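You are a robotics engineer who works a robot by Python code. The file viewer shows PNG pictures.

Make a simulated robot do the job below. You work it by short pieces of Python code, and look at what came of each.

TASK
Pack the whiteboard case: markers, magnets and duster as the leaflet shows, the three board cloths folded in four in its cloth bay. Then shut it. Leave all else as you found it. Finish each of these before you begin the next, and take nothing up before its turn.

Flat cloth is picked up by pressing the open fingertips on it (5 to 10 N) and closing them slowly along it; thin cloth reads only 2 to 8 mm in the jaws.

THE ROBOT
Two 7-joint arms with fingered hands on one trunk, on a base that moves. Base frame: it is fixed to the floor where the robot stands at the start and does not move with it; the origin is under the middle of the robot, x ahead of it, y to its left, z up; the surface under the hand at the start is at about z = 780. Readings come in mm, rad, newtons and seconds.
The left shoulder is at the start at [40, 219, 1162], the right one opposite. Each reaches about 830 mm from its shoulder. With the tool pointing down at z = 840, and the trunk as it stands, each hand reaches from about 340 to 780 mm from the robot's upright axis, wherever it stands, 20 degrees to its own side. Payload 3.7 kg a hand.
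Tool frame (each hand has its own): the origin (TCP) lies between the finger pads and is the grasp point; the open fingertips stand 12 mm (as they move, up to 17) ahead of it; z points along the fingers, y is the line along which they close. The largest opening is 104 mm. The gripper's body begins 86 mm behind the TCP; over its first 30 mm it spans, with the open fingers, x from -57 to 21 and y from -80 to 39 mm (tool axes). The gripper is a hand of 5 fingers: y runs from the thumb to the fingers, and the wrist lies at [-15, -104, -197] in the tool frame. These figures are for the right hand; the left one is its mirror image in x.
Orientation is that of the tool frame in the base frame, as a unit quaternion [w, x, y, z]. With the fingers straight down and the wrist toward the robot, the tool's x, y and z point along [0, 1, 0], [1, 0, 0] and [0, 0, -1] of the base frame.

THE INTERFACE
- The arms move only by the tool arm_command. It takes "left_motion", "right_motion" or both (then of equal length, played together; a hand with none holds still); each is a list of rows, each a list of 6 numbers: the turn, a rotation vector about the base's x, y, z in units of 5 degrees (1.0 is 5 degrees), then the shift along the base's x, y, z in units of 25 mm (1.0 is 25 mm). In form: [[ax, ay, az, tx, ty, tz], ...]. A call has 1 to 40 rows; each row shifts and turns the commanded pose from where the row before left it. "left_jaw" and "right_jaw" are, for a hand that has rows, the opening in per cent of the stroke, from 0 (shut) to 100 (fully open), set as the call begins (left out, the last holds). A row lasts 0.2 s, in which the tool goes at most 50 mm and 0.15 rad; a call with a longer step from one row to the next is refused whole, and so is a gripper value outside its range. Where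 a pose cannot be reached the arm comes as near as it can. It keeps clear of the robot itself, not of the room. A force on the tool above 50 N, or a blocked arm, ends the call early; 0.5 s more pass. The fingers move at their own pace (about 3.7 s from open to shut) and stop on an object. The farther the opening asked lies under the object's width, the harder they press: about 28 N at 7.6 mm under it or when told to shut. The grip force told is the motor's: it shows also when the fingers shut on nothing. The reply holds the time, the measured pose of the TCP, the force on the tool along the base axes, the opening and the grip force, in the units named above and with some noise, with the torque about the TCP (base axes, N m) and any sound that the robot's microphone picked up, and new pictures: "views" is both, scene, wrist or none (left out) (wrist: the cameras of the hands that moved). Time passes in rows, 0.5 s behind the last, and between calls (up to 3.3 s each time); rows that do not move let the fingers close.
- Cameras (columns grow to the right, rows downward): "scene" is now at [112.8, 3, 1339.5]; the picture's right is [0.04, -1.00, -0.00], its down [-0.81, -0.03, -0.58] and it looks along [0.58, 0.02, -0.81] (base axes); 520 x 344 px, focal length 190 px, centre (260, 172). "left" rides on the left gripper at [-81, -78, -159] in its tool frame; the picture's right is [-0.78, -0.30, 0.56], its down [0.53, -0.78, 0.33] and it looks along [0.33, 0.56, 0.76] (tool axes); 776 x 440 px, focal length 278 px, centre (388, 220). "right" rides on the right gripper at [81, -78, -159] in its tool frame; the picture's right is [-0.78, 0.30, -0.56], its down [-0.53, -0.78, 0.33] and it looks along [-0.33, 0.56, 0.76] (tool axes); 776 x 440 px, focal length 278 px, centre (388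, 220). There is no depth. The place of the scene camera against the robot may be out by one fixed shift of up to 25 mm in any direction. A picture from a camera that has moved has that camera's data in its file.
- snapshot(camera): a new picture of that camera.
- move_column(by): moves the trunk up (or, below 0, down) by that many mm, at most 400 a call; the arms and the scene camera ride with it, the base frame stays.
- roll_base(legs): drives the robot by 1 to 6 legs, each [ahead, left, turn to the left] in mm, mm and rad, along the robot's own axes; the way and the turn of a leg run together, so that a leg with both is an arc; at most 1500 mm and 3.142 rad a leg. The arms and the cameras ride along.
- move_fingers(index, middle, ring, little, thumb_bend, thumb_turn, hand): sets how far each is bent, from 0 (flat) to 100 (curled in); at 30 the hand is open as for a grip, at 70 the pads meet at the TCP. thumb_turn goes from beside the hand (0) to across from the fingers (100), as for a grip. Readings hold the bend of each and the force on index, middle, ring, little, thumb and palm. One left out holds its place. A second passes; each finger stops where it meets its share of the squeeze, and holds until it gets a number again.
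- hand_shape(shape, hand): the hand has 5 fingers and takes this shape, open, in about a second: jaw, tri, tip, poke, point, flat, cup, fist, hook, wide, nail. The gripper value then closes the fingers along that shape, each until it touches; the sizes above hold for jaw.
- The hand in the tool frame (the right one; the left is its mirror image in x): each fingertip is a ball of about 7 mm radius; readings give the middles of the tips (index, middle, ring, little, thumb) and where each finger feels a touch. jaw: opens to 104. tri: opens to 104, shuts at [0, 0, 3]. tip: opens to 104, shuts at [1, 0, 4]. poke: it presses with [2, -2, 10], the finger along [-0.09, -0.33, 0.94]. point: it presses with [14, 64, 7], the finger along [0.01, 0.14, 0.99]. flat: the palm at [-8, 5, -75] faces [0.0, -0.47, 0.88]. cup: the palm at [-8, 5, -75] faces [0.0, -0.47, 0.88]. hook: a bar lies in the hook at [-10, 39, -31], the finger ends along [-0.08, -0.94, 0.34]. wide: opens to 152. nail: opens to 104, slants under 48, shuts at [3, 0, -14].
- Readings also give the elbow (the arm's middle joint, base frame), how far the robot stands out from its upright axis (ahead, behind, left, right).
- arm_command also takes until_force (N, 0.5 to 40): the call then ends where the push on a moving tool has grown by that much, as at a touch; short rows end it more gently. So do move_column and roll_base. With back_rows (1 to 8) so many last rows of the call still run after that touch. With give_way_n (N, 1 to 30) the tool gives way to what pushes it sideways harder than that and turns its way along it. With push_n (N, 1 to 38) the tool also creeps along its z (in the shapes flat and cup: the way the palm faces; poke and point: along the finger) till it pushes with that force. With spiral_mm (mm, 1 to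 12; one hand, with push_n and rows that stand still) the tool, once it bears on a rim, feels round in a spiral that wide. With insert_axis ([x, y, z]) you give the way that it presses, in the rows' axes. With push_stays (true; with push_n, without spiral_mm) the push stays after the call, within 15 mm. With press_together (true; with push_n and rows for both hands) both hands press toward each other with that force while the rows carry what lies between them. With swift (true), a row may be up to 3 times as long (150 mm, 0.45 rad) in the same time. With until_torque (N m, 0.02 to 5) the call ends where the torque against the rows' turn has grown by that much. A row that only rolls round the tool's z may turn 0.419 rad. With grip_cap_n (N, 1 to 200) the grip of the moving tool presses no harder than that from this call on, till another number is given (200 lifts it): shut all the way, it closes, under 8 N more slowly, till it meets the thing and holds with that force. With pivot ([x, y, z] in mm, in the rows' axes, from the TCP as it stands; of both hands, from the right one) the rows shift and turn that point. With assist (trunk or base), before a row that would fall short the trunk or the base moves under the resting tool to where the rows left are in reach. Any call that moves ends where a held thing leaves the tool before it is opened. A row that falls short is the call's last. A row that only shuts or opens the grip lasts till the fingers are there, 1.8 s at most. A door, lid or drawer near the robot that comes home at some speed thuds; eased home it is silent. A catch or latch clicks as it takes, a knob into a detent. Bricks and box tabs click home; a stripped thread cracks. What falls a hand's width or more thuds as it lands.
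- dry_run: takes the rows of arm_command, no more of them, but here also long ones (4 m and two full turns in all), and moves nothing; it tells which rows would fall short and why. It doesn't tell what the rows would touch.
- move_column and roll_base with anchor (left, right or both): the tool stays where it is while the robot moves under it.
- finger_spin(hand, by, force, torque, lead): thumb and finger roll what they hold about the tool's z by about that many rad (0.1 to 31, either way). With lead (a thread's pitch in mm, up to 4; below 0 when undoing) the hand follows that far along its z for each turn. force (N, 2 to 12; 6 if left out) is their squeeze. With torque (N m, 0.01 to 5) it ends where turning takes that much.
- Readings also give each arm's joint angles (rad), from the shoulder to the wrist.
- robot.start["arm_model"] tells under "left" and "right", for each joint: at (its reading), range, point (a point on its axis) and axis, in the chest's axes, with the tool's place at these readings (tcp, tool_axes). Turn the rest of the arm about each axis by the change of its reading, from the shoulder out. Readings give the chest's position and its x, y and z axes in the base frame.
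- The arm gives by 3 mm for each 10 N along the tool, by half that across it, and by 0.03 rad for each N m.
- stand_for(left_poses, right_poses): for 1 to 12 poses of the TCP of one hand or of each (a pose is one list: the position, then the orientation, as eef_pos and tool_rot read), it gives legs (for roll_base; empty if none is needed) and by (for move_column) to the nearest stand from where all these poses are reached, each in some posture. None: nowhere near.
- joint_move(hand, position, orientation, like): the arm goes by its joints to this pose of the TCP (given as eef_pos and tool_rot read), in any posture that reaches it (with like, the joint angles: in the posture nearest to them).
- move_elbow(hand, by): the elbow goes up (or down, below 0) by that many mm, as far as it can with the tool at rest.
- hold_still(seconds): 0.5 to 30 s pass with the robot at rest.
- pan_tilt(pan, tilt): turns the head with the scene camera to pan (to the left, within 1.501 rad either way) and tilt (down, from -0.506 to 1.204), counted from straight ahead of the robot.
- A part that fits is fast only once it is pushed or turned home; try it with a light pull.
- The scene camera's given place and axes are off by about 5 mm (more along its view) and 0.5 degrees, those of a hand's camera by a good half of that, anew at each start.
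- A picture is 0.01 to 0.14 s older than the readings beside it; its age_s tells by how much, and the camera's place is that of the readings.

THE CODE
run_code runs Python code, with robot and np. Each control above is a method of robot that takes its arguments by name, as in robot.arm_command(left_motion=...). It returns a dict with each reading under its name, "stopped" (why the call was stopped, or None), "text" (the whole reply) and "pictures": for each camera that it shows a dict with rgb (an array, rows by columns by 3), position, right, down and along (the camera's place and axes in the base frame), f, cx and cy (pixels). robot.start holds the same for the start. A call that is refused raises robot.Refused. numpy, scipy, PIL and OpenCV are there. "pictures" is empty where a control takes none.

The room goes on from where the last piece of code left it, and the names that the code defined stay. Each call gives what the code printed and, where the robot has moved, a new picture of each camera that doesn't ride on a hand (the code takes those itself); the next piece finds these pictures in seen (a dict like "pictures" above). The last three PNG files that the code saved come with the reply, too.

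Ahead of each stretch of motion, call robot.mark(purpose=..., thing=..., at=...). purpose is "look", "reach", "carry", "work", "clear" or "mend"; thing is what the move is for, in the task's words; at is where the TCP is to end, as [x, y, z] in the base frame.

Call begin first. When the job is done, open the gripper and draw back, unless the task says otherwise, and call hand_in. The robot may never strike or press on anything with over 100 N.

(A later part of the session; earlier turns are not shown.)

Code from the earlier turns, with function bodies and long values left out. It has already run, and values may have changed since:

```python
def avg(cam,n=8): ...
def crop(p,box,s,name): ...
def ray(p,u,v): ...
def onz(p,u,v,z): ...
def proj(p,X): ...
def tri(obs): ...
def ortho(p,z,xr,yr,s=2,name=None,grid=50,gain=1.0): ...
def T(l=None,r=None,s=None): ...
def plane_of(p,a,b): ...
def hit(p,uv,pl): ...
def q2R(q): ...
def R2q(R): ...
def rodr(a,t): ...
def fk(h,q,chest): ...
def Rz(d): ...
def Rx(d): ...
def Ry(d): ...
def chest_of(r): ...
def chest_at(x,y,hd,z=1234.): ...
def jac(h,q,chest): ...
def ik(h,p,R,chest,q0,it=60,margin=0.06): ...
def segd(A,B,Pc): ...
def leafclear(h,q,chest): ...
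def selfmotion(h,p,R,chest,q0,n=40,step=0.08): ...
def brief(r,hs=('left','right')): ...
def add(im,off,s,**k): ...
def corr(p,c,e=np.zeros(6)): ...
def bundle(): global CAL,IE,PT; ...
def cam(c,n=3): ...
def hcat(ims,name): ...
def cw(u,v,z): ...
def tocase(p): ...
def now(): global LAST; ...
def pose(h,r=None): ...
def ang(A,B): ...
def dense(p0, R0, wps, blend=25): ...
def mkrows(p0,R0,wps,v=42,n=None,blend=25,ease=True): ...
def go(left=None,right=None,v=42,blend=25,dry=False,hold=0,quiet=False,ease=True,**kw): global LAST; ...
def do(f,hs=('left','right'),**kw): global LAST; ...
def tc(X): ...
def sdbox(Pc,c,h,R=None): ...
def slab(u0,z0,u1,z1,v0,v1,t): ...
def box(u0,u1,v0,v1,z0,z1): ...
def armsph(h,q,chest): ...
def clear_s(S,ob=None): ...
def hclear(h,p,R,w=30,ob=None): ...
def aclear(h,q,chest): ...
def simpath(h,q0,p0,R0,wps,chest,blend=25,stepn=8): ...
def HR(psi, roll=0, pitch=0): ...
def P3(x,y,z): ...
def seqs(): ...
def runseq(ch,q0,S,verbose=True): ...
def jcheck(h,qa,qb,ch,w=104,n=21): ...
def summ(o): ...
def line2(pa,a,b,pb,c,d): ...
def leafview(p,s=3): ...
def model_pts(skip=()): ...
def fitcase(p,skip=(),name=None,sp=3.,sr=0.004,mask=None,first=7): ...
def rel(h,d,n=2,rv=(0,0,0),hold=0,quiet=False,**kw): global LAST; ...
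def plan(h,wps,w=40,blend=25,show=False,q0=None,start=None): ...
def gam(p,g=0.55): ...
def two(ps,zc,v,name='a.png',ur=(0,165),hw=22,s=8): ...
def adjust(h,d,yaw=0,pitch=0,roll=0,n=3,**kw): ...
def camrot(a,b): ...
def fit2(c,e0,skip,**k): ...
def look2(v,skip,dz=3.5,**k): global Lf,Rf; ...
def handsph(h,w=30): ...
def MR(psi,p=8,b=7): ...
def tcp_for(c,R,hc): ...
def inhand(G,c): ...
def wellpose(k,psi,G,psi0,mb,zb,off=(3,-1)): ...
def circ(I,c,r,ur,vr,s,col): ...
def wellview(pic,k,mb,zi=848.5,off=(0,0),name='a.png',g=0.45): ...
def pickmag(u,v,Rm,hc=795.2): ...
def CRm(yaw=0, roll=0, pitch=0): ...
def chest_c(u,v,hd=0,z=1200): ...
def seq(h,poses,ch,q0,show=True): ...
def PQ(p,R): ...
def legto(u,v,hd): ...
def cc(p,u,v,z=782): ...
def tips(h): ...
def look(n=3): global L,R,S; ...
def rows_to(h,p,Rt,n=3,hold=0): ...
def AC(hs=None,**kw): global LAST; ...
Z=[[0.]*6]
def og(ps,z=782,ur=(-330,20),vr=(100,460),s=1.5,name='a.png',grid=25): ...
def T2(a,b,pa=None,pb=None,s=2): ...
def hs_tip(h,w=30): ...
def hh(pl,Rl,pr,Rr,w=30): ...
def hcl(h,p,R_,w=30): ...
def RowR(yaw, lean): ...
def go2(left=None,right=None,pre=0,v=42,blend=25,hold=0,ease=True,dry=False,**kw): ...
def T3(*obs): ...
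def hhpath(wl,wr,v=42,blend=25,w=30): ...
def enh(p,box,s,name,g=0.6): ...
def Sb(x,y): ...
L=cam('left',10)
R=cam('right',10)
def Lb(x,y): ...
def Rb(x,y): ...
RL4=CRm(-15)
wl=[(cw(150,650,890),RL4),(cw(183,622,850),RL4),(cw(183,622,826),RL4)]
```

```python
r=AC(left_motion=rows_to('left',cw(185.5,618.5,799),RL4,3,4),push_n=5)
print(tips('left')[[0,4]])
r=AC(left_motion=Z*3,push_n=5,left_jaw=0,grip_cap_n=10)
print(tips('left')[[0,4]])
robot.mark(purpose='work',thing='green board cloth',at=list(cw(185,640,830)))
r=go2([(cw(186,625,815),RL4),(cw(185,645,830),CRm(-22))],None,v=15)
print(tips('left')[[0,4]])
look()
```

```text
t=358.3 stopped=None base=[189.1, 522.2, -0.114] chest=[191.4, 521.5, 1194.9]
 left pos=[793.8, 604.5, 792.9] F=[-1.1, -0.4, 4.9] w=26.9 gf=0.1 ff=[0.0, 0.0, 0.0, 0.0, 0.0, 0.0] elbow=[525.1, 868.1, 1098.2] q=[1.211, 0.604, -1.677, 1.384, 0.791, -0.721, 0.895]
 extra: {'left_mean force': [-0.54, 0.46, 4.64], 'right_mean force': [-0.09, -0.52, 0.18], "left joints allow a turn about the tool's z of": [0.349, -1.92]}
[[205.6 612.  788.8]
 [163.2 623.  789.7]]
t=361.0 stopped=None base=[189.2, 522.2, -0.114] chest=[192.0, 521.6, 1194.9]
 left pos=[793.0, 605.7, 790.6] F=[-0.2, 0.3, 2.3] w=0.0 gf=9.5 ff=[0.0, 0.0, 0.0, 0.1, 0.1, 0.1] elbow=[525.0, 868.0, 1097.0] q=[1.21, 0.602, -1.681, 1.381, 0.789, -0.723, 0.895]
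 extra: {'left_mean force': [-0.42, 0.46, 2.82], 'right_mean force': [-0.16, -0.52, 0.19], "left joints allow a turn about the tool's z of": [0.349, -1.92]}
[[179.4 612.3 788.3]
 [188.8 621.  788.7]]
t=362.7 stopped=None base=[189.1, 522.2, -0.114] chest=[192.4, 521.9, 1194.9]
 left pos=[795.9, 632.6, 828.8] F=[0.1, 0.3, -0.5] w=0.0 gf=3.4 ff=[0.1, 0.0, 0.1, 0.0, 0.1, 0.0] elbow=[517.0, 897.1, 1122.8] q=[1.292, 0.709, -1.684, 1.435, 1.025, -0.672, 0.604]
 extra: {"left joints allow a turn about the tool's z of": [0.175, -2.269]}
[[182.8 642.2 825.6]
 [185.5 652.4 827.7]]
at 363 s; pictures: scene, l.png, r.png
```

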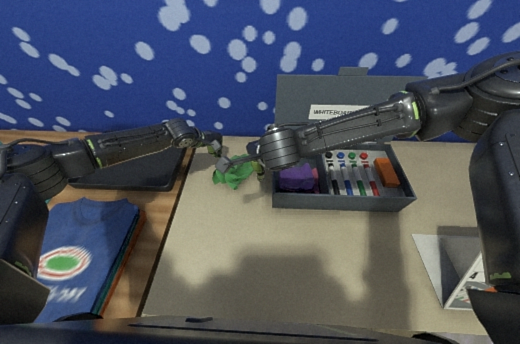

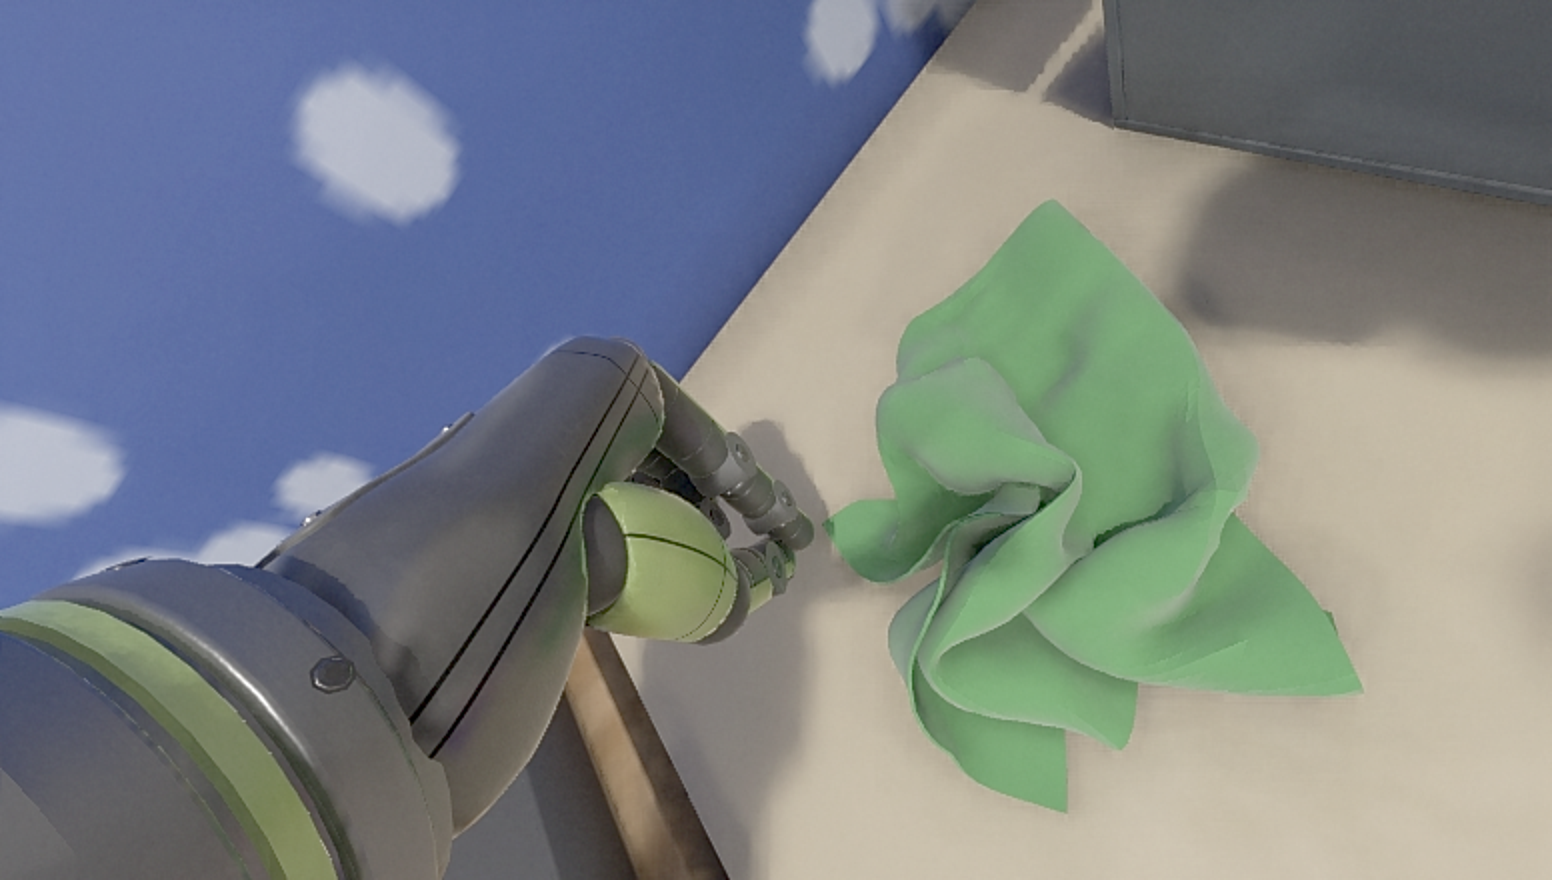

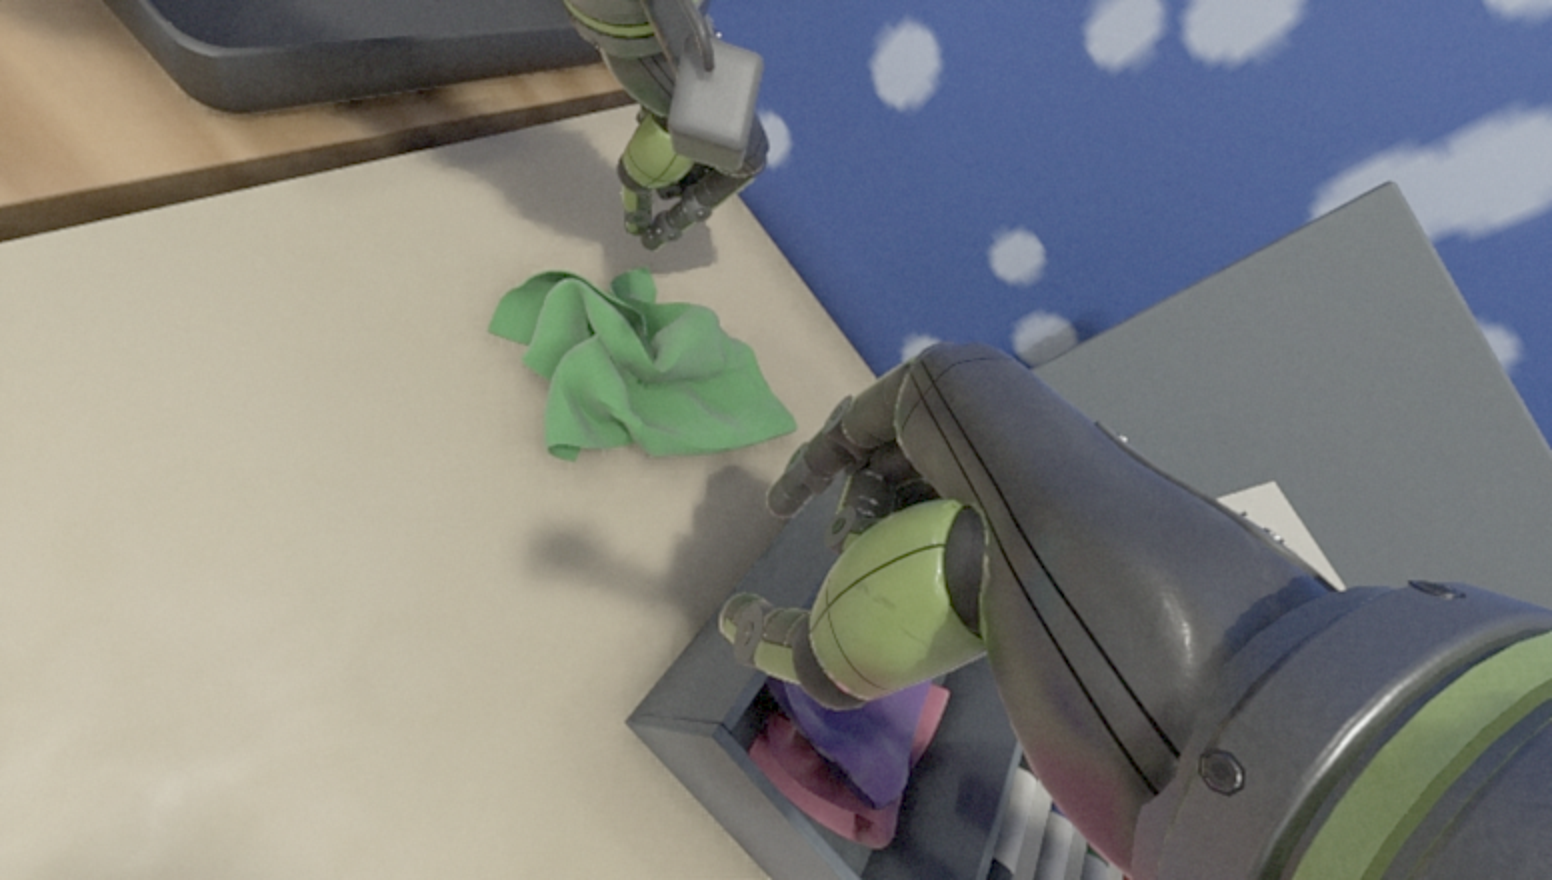

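```python
L=cam('left',10);R=cam('right',10)
enh(L,(390,190,530,330),8,'b.png',g=0.9); enh(R,(280,105,370,185),12,'c.png',g=0.9)
Lg2,Rg2=L,R
```

```text
at 363 s; pictures: b.png, c.png
```

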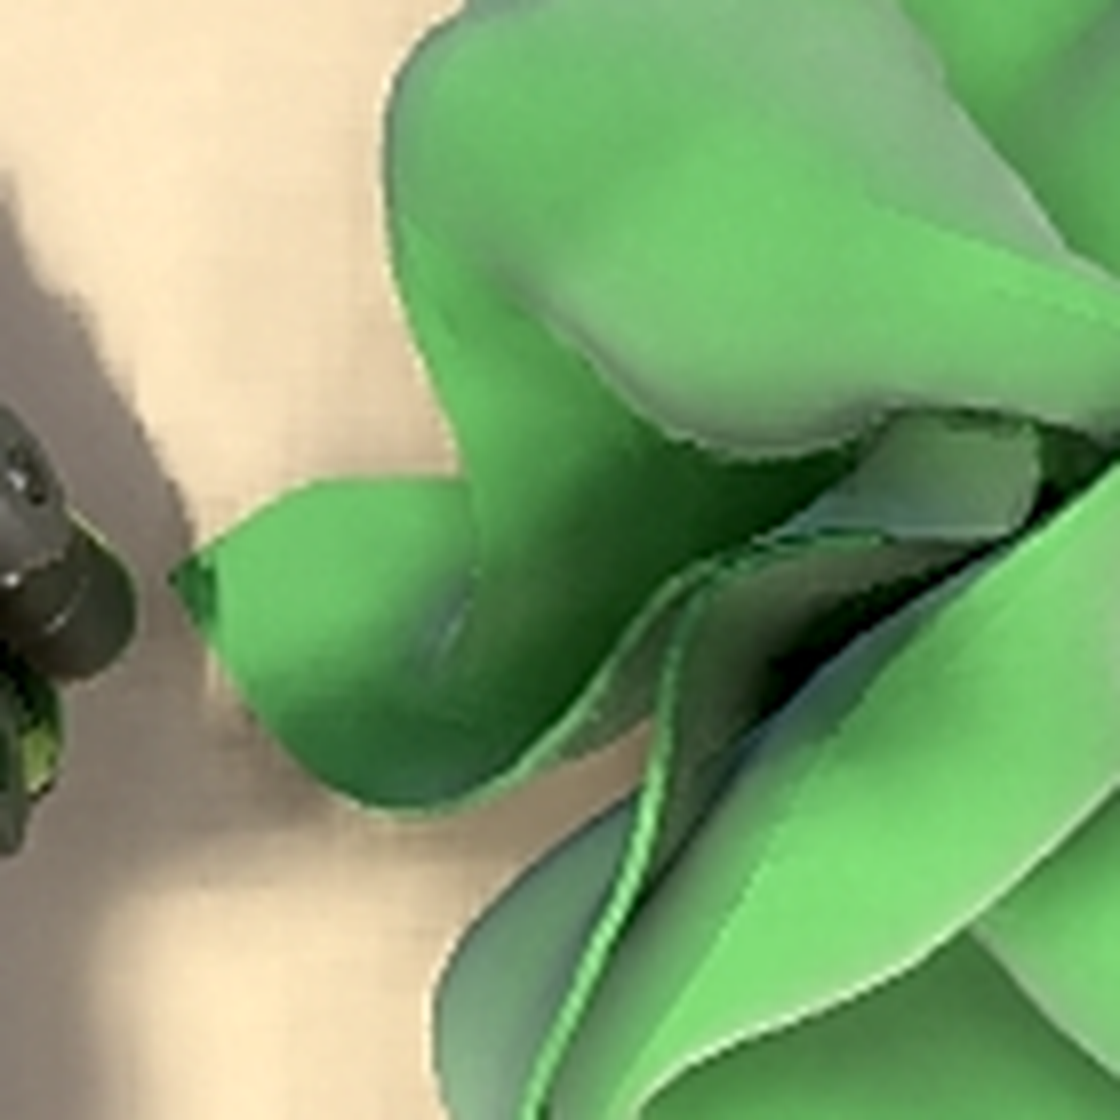

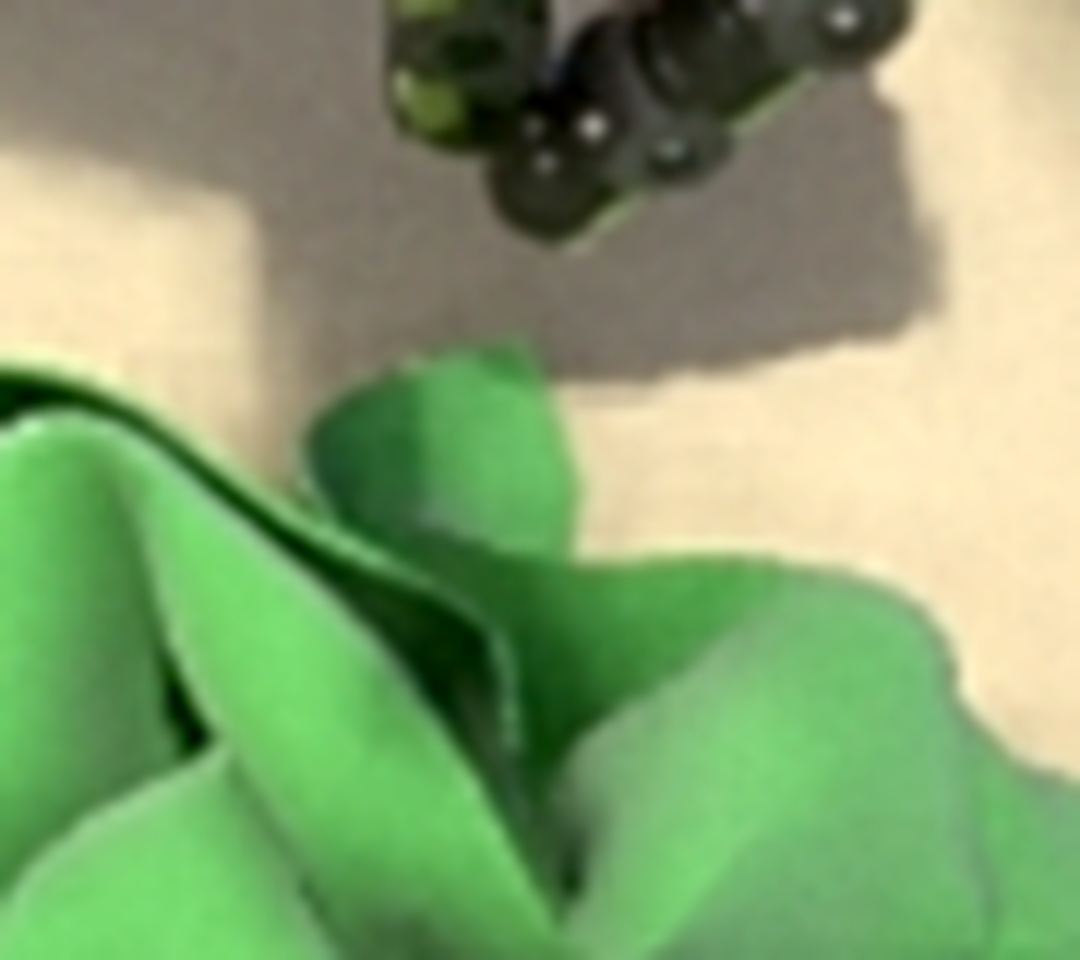

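```python
def Lb(x,y): return (390+x/8-0.5,190+y/8-0.5)
def Rb(x,y): return (280+x/12-0.5,105+y/12-0.5)
# offset between cameras from table corner C3 (on table z=781)
c3l=cc(L,1067/2,812/2,781);c3r=cc(R,488/2,329/2,781);print(c3l,c3r)
import copy
Rc=dict(R);Rc['position']=np.array(R['position'])+ (cw(*c3l)-cw(*c3r))
print('tip',T3((L,*Lb(168,578)),(Rc,*Rb(522,342))),cc(L,*Lb(168,578),781))
def epi(pl,ptsL,pr,ptsR):
    out=[]
    ptsR=np.array(ptsR,float);t=np.linspace(0,len(ptsR)-1,200);C=np.c_[np.interp(t,range(len(ptsR)),ptsR[:,0]),np.interp(t,range(len(ptsR)),ptsR[:,1])]
    for a in ptsL:
        res=[T3((pl,*a),(pr,*c)) for c in C];i=int(np.argmin([max(x[1]) for x in res]));out.append((res[i][0].tolist(),res[i][1][0],i))
    return out
edgeL=[Lb(*p) for p in [(220,670),(290,770),(400,815),(480,795),(560,725),(640,615),(700,570)]]
edgeR=[Rb(*p) for p in [(522,342),(430,355),(350,385),(305,440),(325,500),(370,550),(450,600),(500,650)]]
for o in epi(L,edgeL,Rc,edgeR):print(o)
edgeL=[Lb(*p) for p in [(240,520),(320,478),(460,478),(440,390),(385,200)]]
edgeR=[Rb(*p) for p in [(522,342),(560,420),(580,490),(572,565),(750,555),(880,585),(950,660)]]
for o in epi(L,edgeL,Rc,edgeR):print(o)
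og([L,Rc],782,(120,260),(560,700),5,'a.png',grid=10)
```

```text
[ 80.8 648.1 781. ] [ 85.2 653.3 781. ]
tip (array([204.6, 638.7, 783.7]), [0.6, 0.6]) [205.9 639.8 781. ]
([194.2, 642.8, 780.7], 0.0, 30)
([193.6, 650.2, 754.0], 0.4, 82)
([163.7, 637.0, 794.1], 0.4, 80)
([142.2, 623.9, 837.3], 0.0, 44)
([131.6, 613.7, 862.1], 0.0, 15)
([153.4, 608.5, 807.0], 0.0, 175)
([150.1, 602.5, 812.2], 0.0, 194)
([201.5, 629.2, 784.4], 0.0, 28)
([198.6, 620.4, 782.2], 0.0, 64)
([176.7, 609.9, 801.4], 0.0, 89)
([185.9, 604.9, 797.8], 0.0, 113)
([202.0, 593.9, 800.9], 0.1, 147)
at 363 s; pictures: a.png
```

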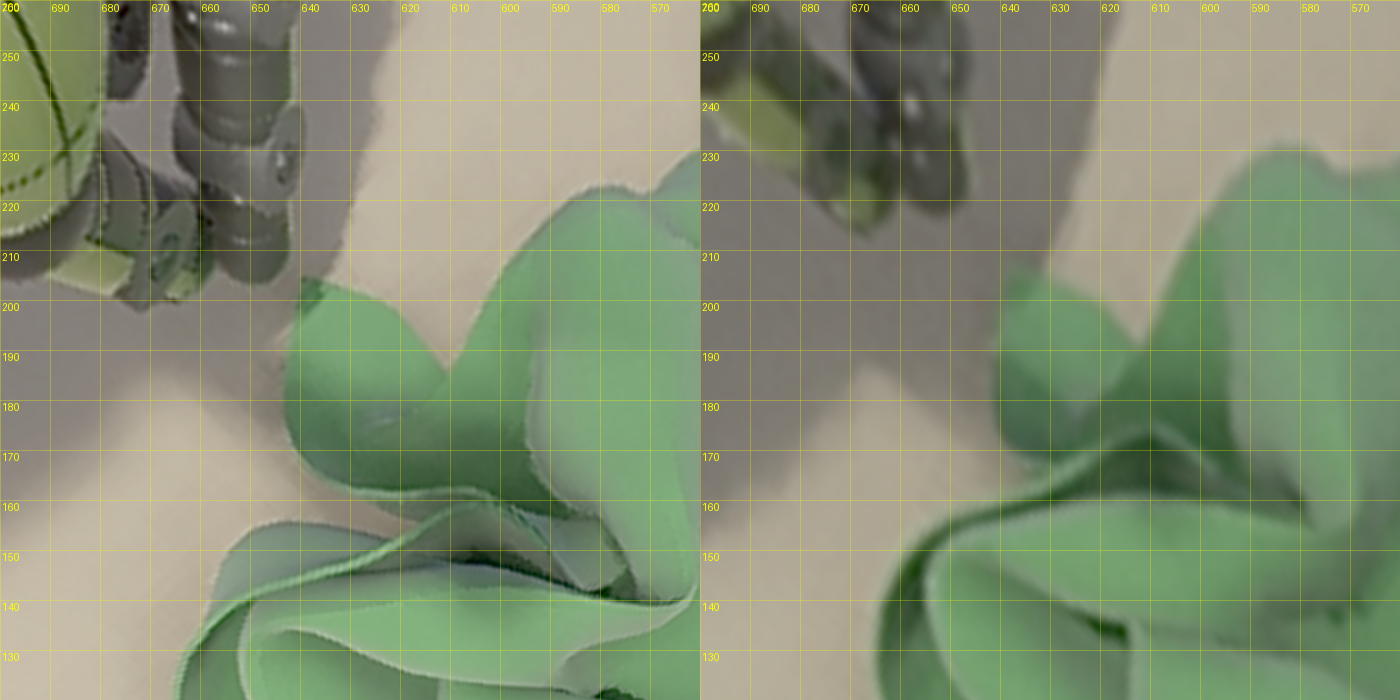

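```python
RL4=CRm(8)
wl=[(cw(180,631,822),RL4)]
plan('left',wl);print(hh(cw(180,629,822),RL4,*pose('right'),30),hh(cw(180,629,792),RL4,*pose('right'),30))
robot.mark(purpose='mend',thing='green board cloth',at=list(cw(180,629,793)))
```

```text
left fail 0 arm (183.6, 'wallB', 17) hand (99.8, 'wallB', 15) @1/19 lim 0.88 j3 jump 0.06 min|q6| 0.67 q [1.22, 0.59, -1.61, 1.49, 0.64, -1.07, 1.33] elbow [ 528.  866. 1099.]
(18.7, 22, 14) (20.3, 22, 14)
at 363 s; pictures: none, as the robot has not moved
```

```python
RL4=CRm(6)
r=go2([(cw(181,632,818),RL4),(cw(180.5,629,808),RL4)],None,v=15,left_jaw=24,hold=1)
print(tips('left')[[0,4]])
look()
def ogm(ps,z,ur,vr,s,name,marks=(),grid=10):
    from PIL import ImageDraw
    ims=[]
    for p in ps:
        im=ortho(tocase(gam(p)),z,ur,vr,s,grid=grid).convert('RGB');d=ImageDraw.Draw(im)
        for m in marks:
            x=(vr[1]-m[1])*s;y=(ur[1]-m[0])*s;d.ellipse([x-7*s,y-7*s,x+7*s,y+7*s],outline='red');d.ellipse([x-2,y-2,x+2,y+2],fill='red')
        ims.append(im)
    hcat(ims,name)
ogm([L,R],782,(120,260),(560,700),5,'a.png',tips('left')[[0,4]])
```

```text
t=366.2 stopped=None base=[189.2, 522.2, -0.114] chest=[192.4, 521.6, 1194.8]
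 left pos=[789.2, 615.9, 808.0] F=[0.1, 0.6, -0.2] w=26.2 gf=0.1 ff=[0.0, 0.0, 0.0, 0.1, 0.0, 0.0] elbow=[525.8, 864.0, 1094.0] q=[1.199, 0.59, -1.623, 1.475, 0.625, -1.026, 1.309]
 extra: {"left joints allow a turn about the tool's z of": [0.698, -1.571]}
[[199.1 630.1 803.9]
 [160.3 626.1 805. ]]
at 366 s; pictures: scene, l.png, r.png, a.png
```

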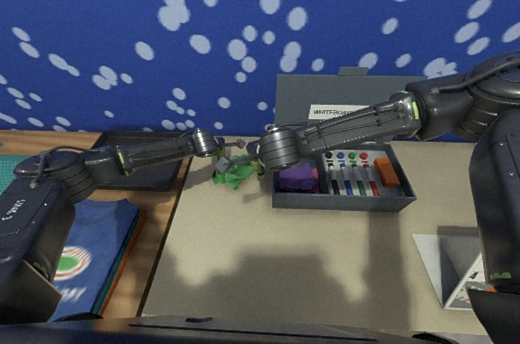

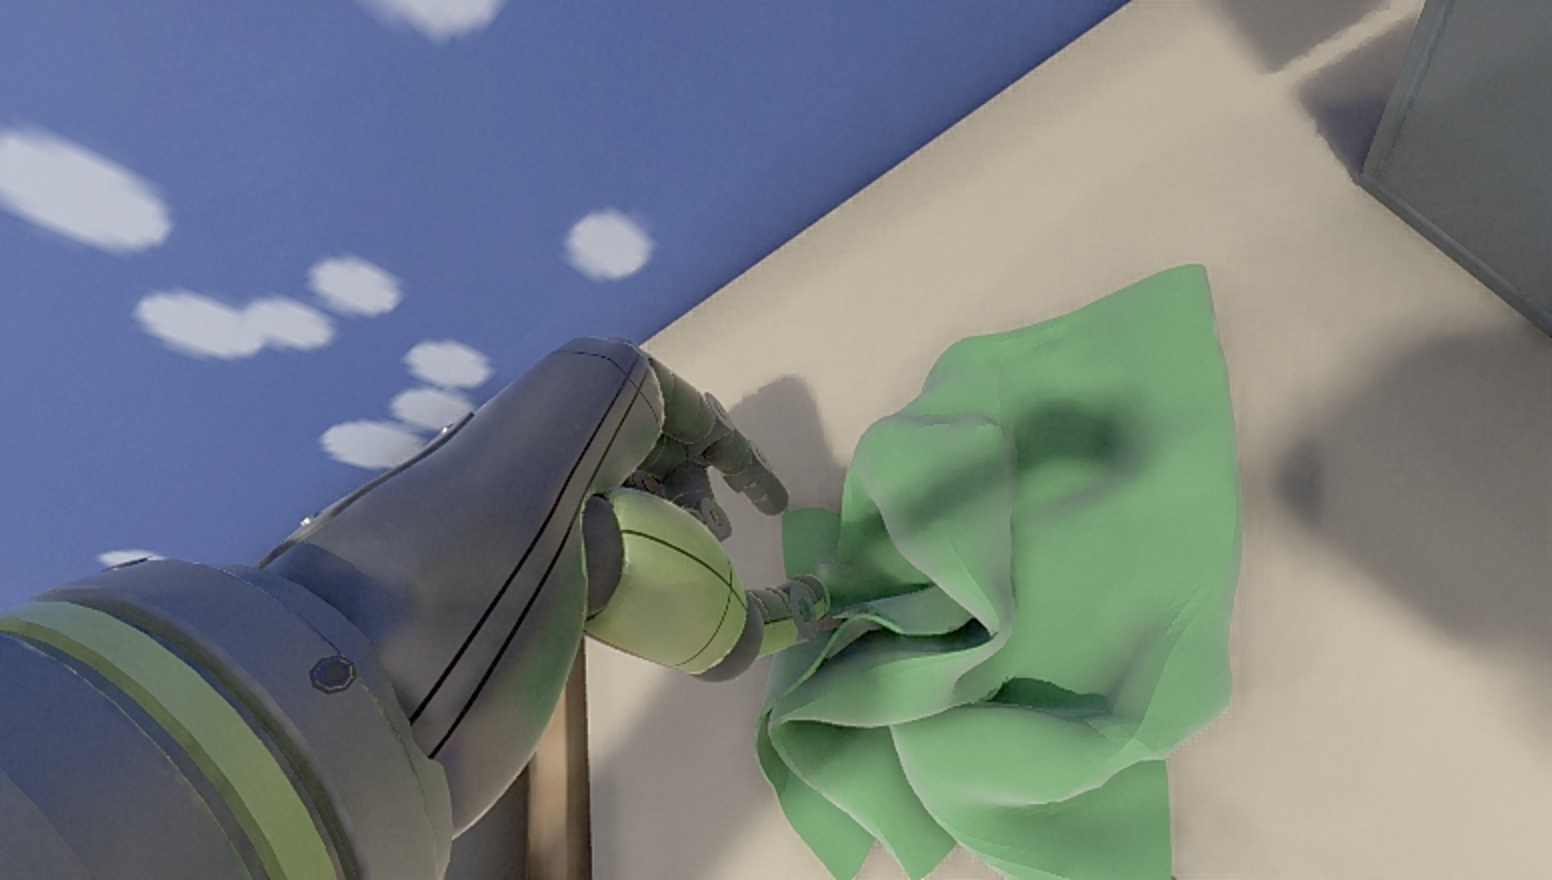

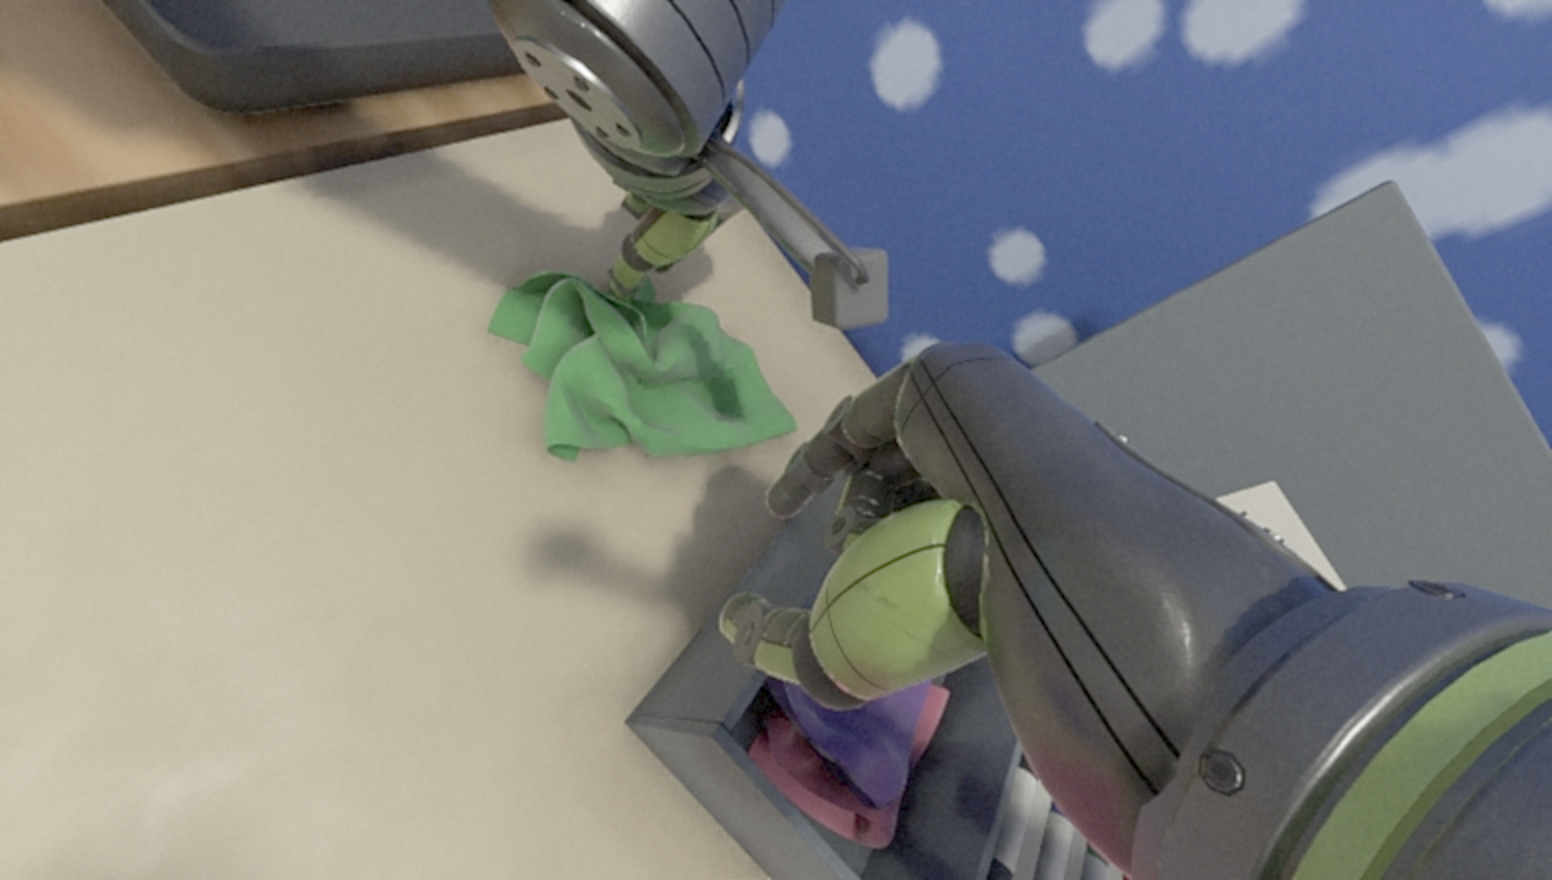

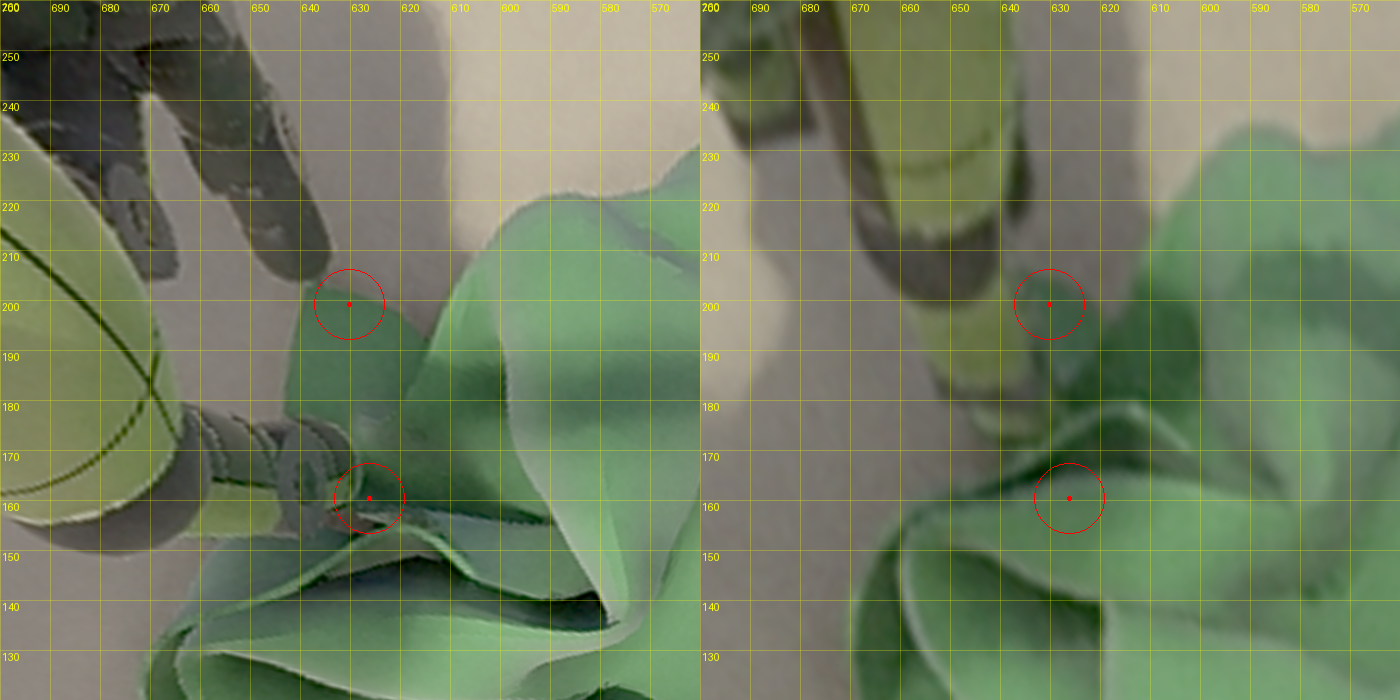

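```python
r=AC(left_motion=rows_to('left',cw(177,630.5,798),RL4,2,4),push_n=5)
print(tips('left')[[0,4]])
r=AC(left_motion=Z*4,push_n=5,left_jaw=1,grip_cap_n=10)
print(tips('left')[[0,4]])
look()
```

```text
t=367.9 stopped=None base=[189.1, 522.2, -0.114] chest=[191.6, 521.5, 1194.8]
 left pos=[787.6, 617.7, 792.7] F=[0.2, 0.6, 4.9] w=23.4 gf=0.0 ff=[0.1, 0.0, 0.0, 0.0, 0.1, 0.0] elbow=[523.0, 862.9, 1086.1] q=[1.166, 0.583, -1.623, 1.45, 0.59, -1.004, 1.328]
 extra: {'left_mean force': [0.06, 0.38, 4.14], 'right_mean force': [-0.11, -0.56, 0.22], "left joints allow a turn about the tool's z of": [0.698, -1.571]}
[[197.4 631.8 788.7]
 [157.6 627.7 789.7]]
t=370.6 stopped=None base=[189.1, 522.2, -0.114] chest=[191.6, 521.4, 1194.8]
 left pos=[787.1, 617.2, 792.5] F=[-0.3, 0.0, 5.0] w=0.0 gf=10.7 ff=[0.1, 0.1, 0.1, 0.0, 0.3, 0.0] elbow=[522.9, 862.2, 1085.2] q=[1.164, 0.583, -1.621, 1.45, 0.593, -1.005, 1.326]
 extra: {'left_mean force': [-0.18, 0.33, 4.54], 'left_touch': [None, None, None, None, [-0.7, -12.3, 12.1]], 'right_mean force': [-0.12, -0.53, 0.21], "left joints allow a turn about the tool's z of": [0.698, -1.571]}
[[182.6 627.9 789.3]
 [168.8 631.3 788.9]]
at 371 s; pictures: scene, l.png, r.png
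```

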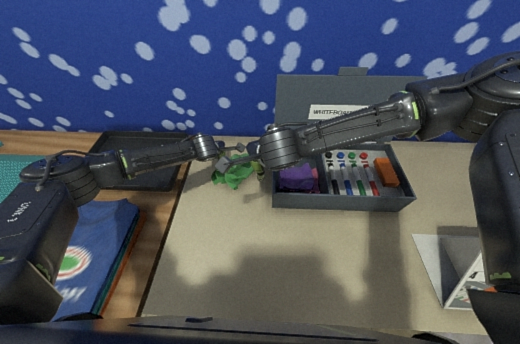

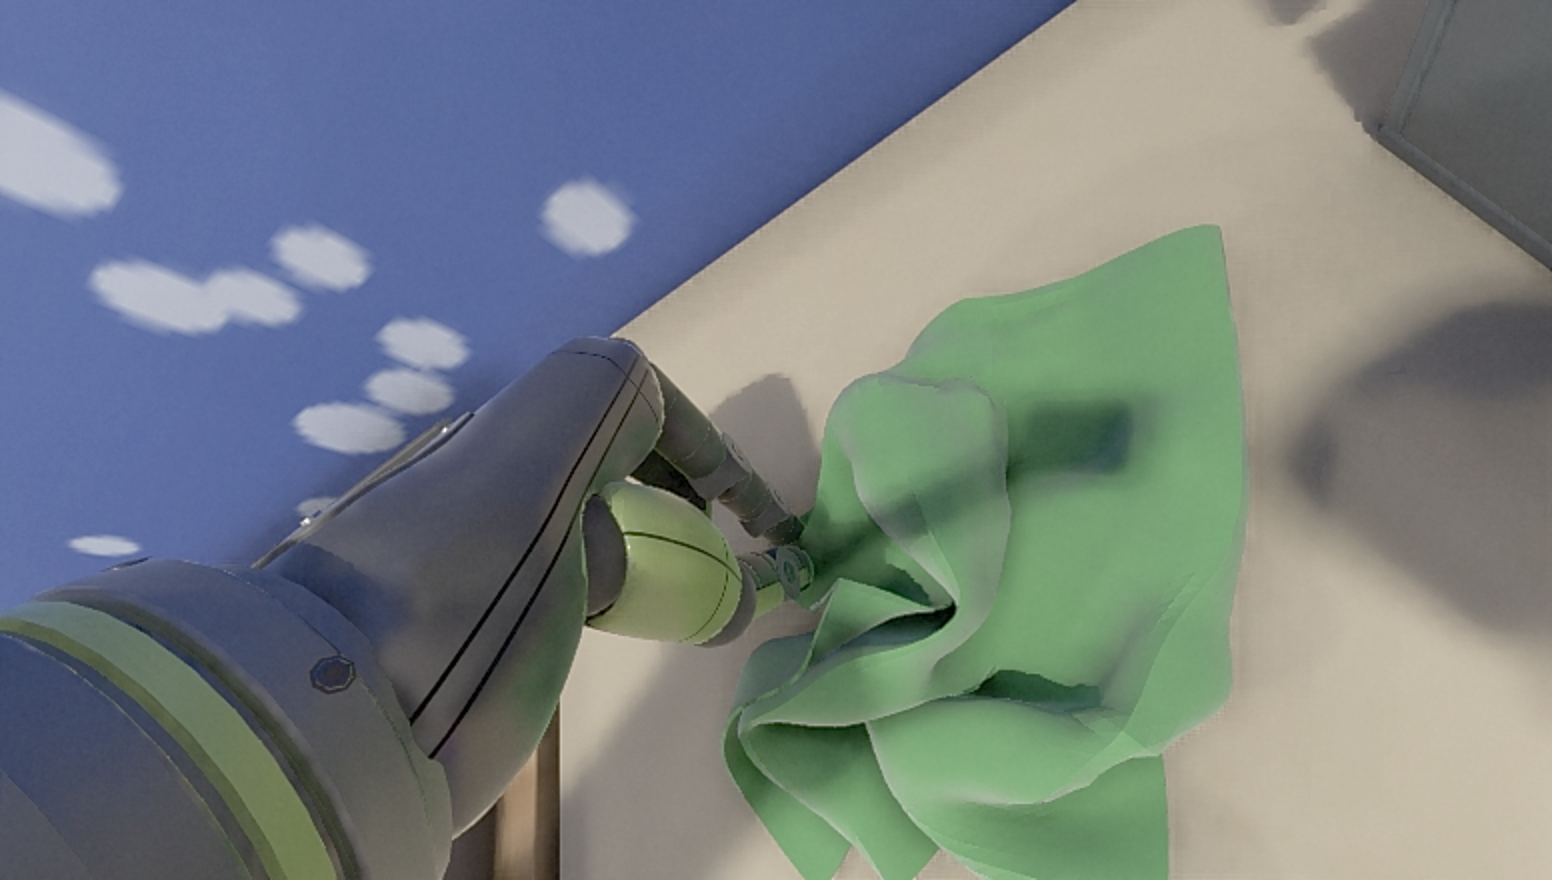

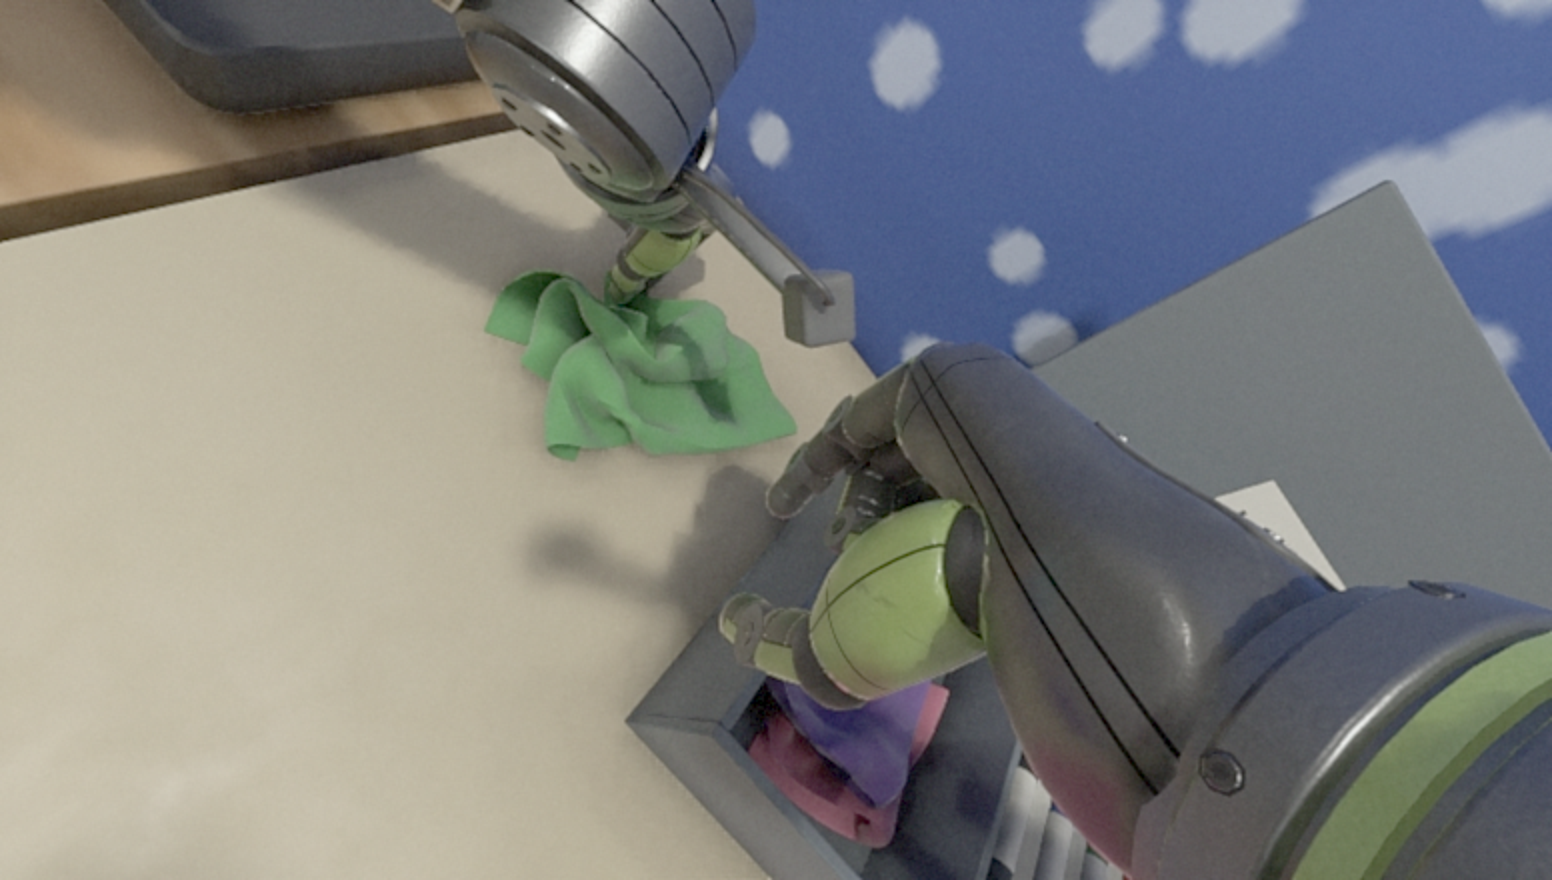

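```python
robot.mark(purpose='work',thing='green board cloth',at=list(cw(180,735,825)))
r=go2([(cw(179,634,812),RL4),(cw(182,670,824),CRm(-5))],None,v=15)
print(tips('left')[[0,4]])
look()
```

```text
t=372.7 stopped=None base=[189.1, 522.2, -0.114] chest=[192.4, 521.9, 1194.8]
 left pos=[795.4, 658.0, 821.2] F=[0.0, 0.2, -0.3] w=0.0 gf=9.7 ff=[0.0, 0.1, 0.0, 0.0, 0.0, 0.1] elbow=[508.9, 903.1, 1110.1] q=[1.225, 0.73, -1.62, 1.497, 0.757, -0.845, 1.007]
 extra: {"left joints allow a turn about the tool's z of": [0.349, -1.92]}
[[185.8 668.5 818. ]
 [174.7 673.6 818.5]]
at 373 s; pictures: scene, l.png, r.png
```

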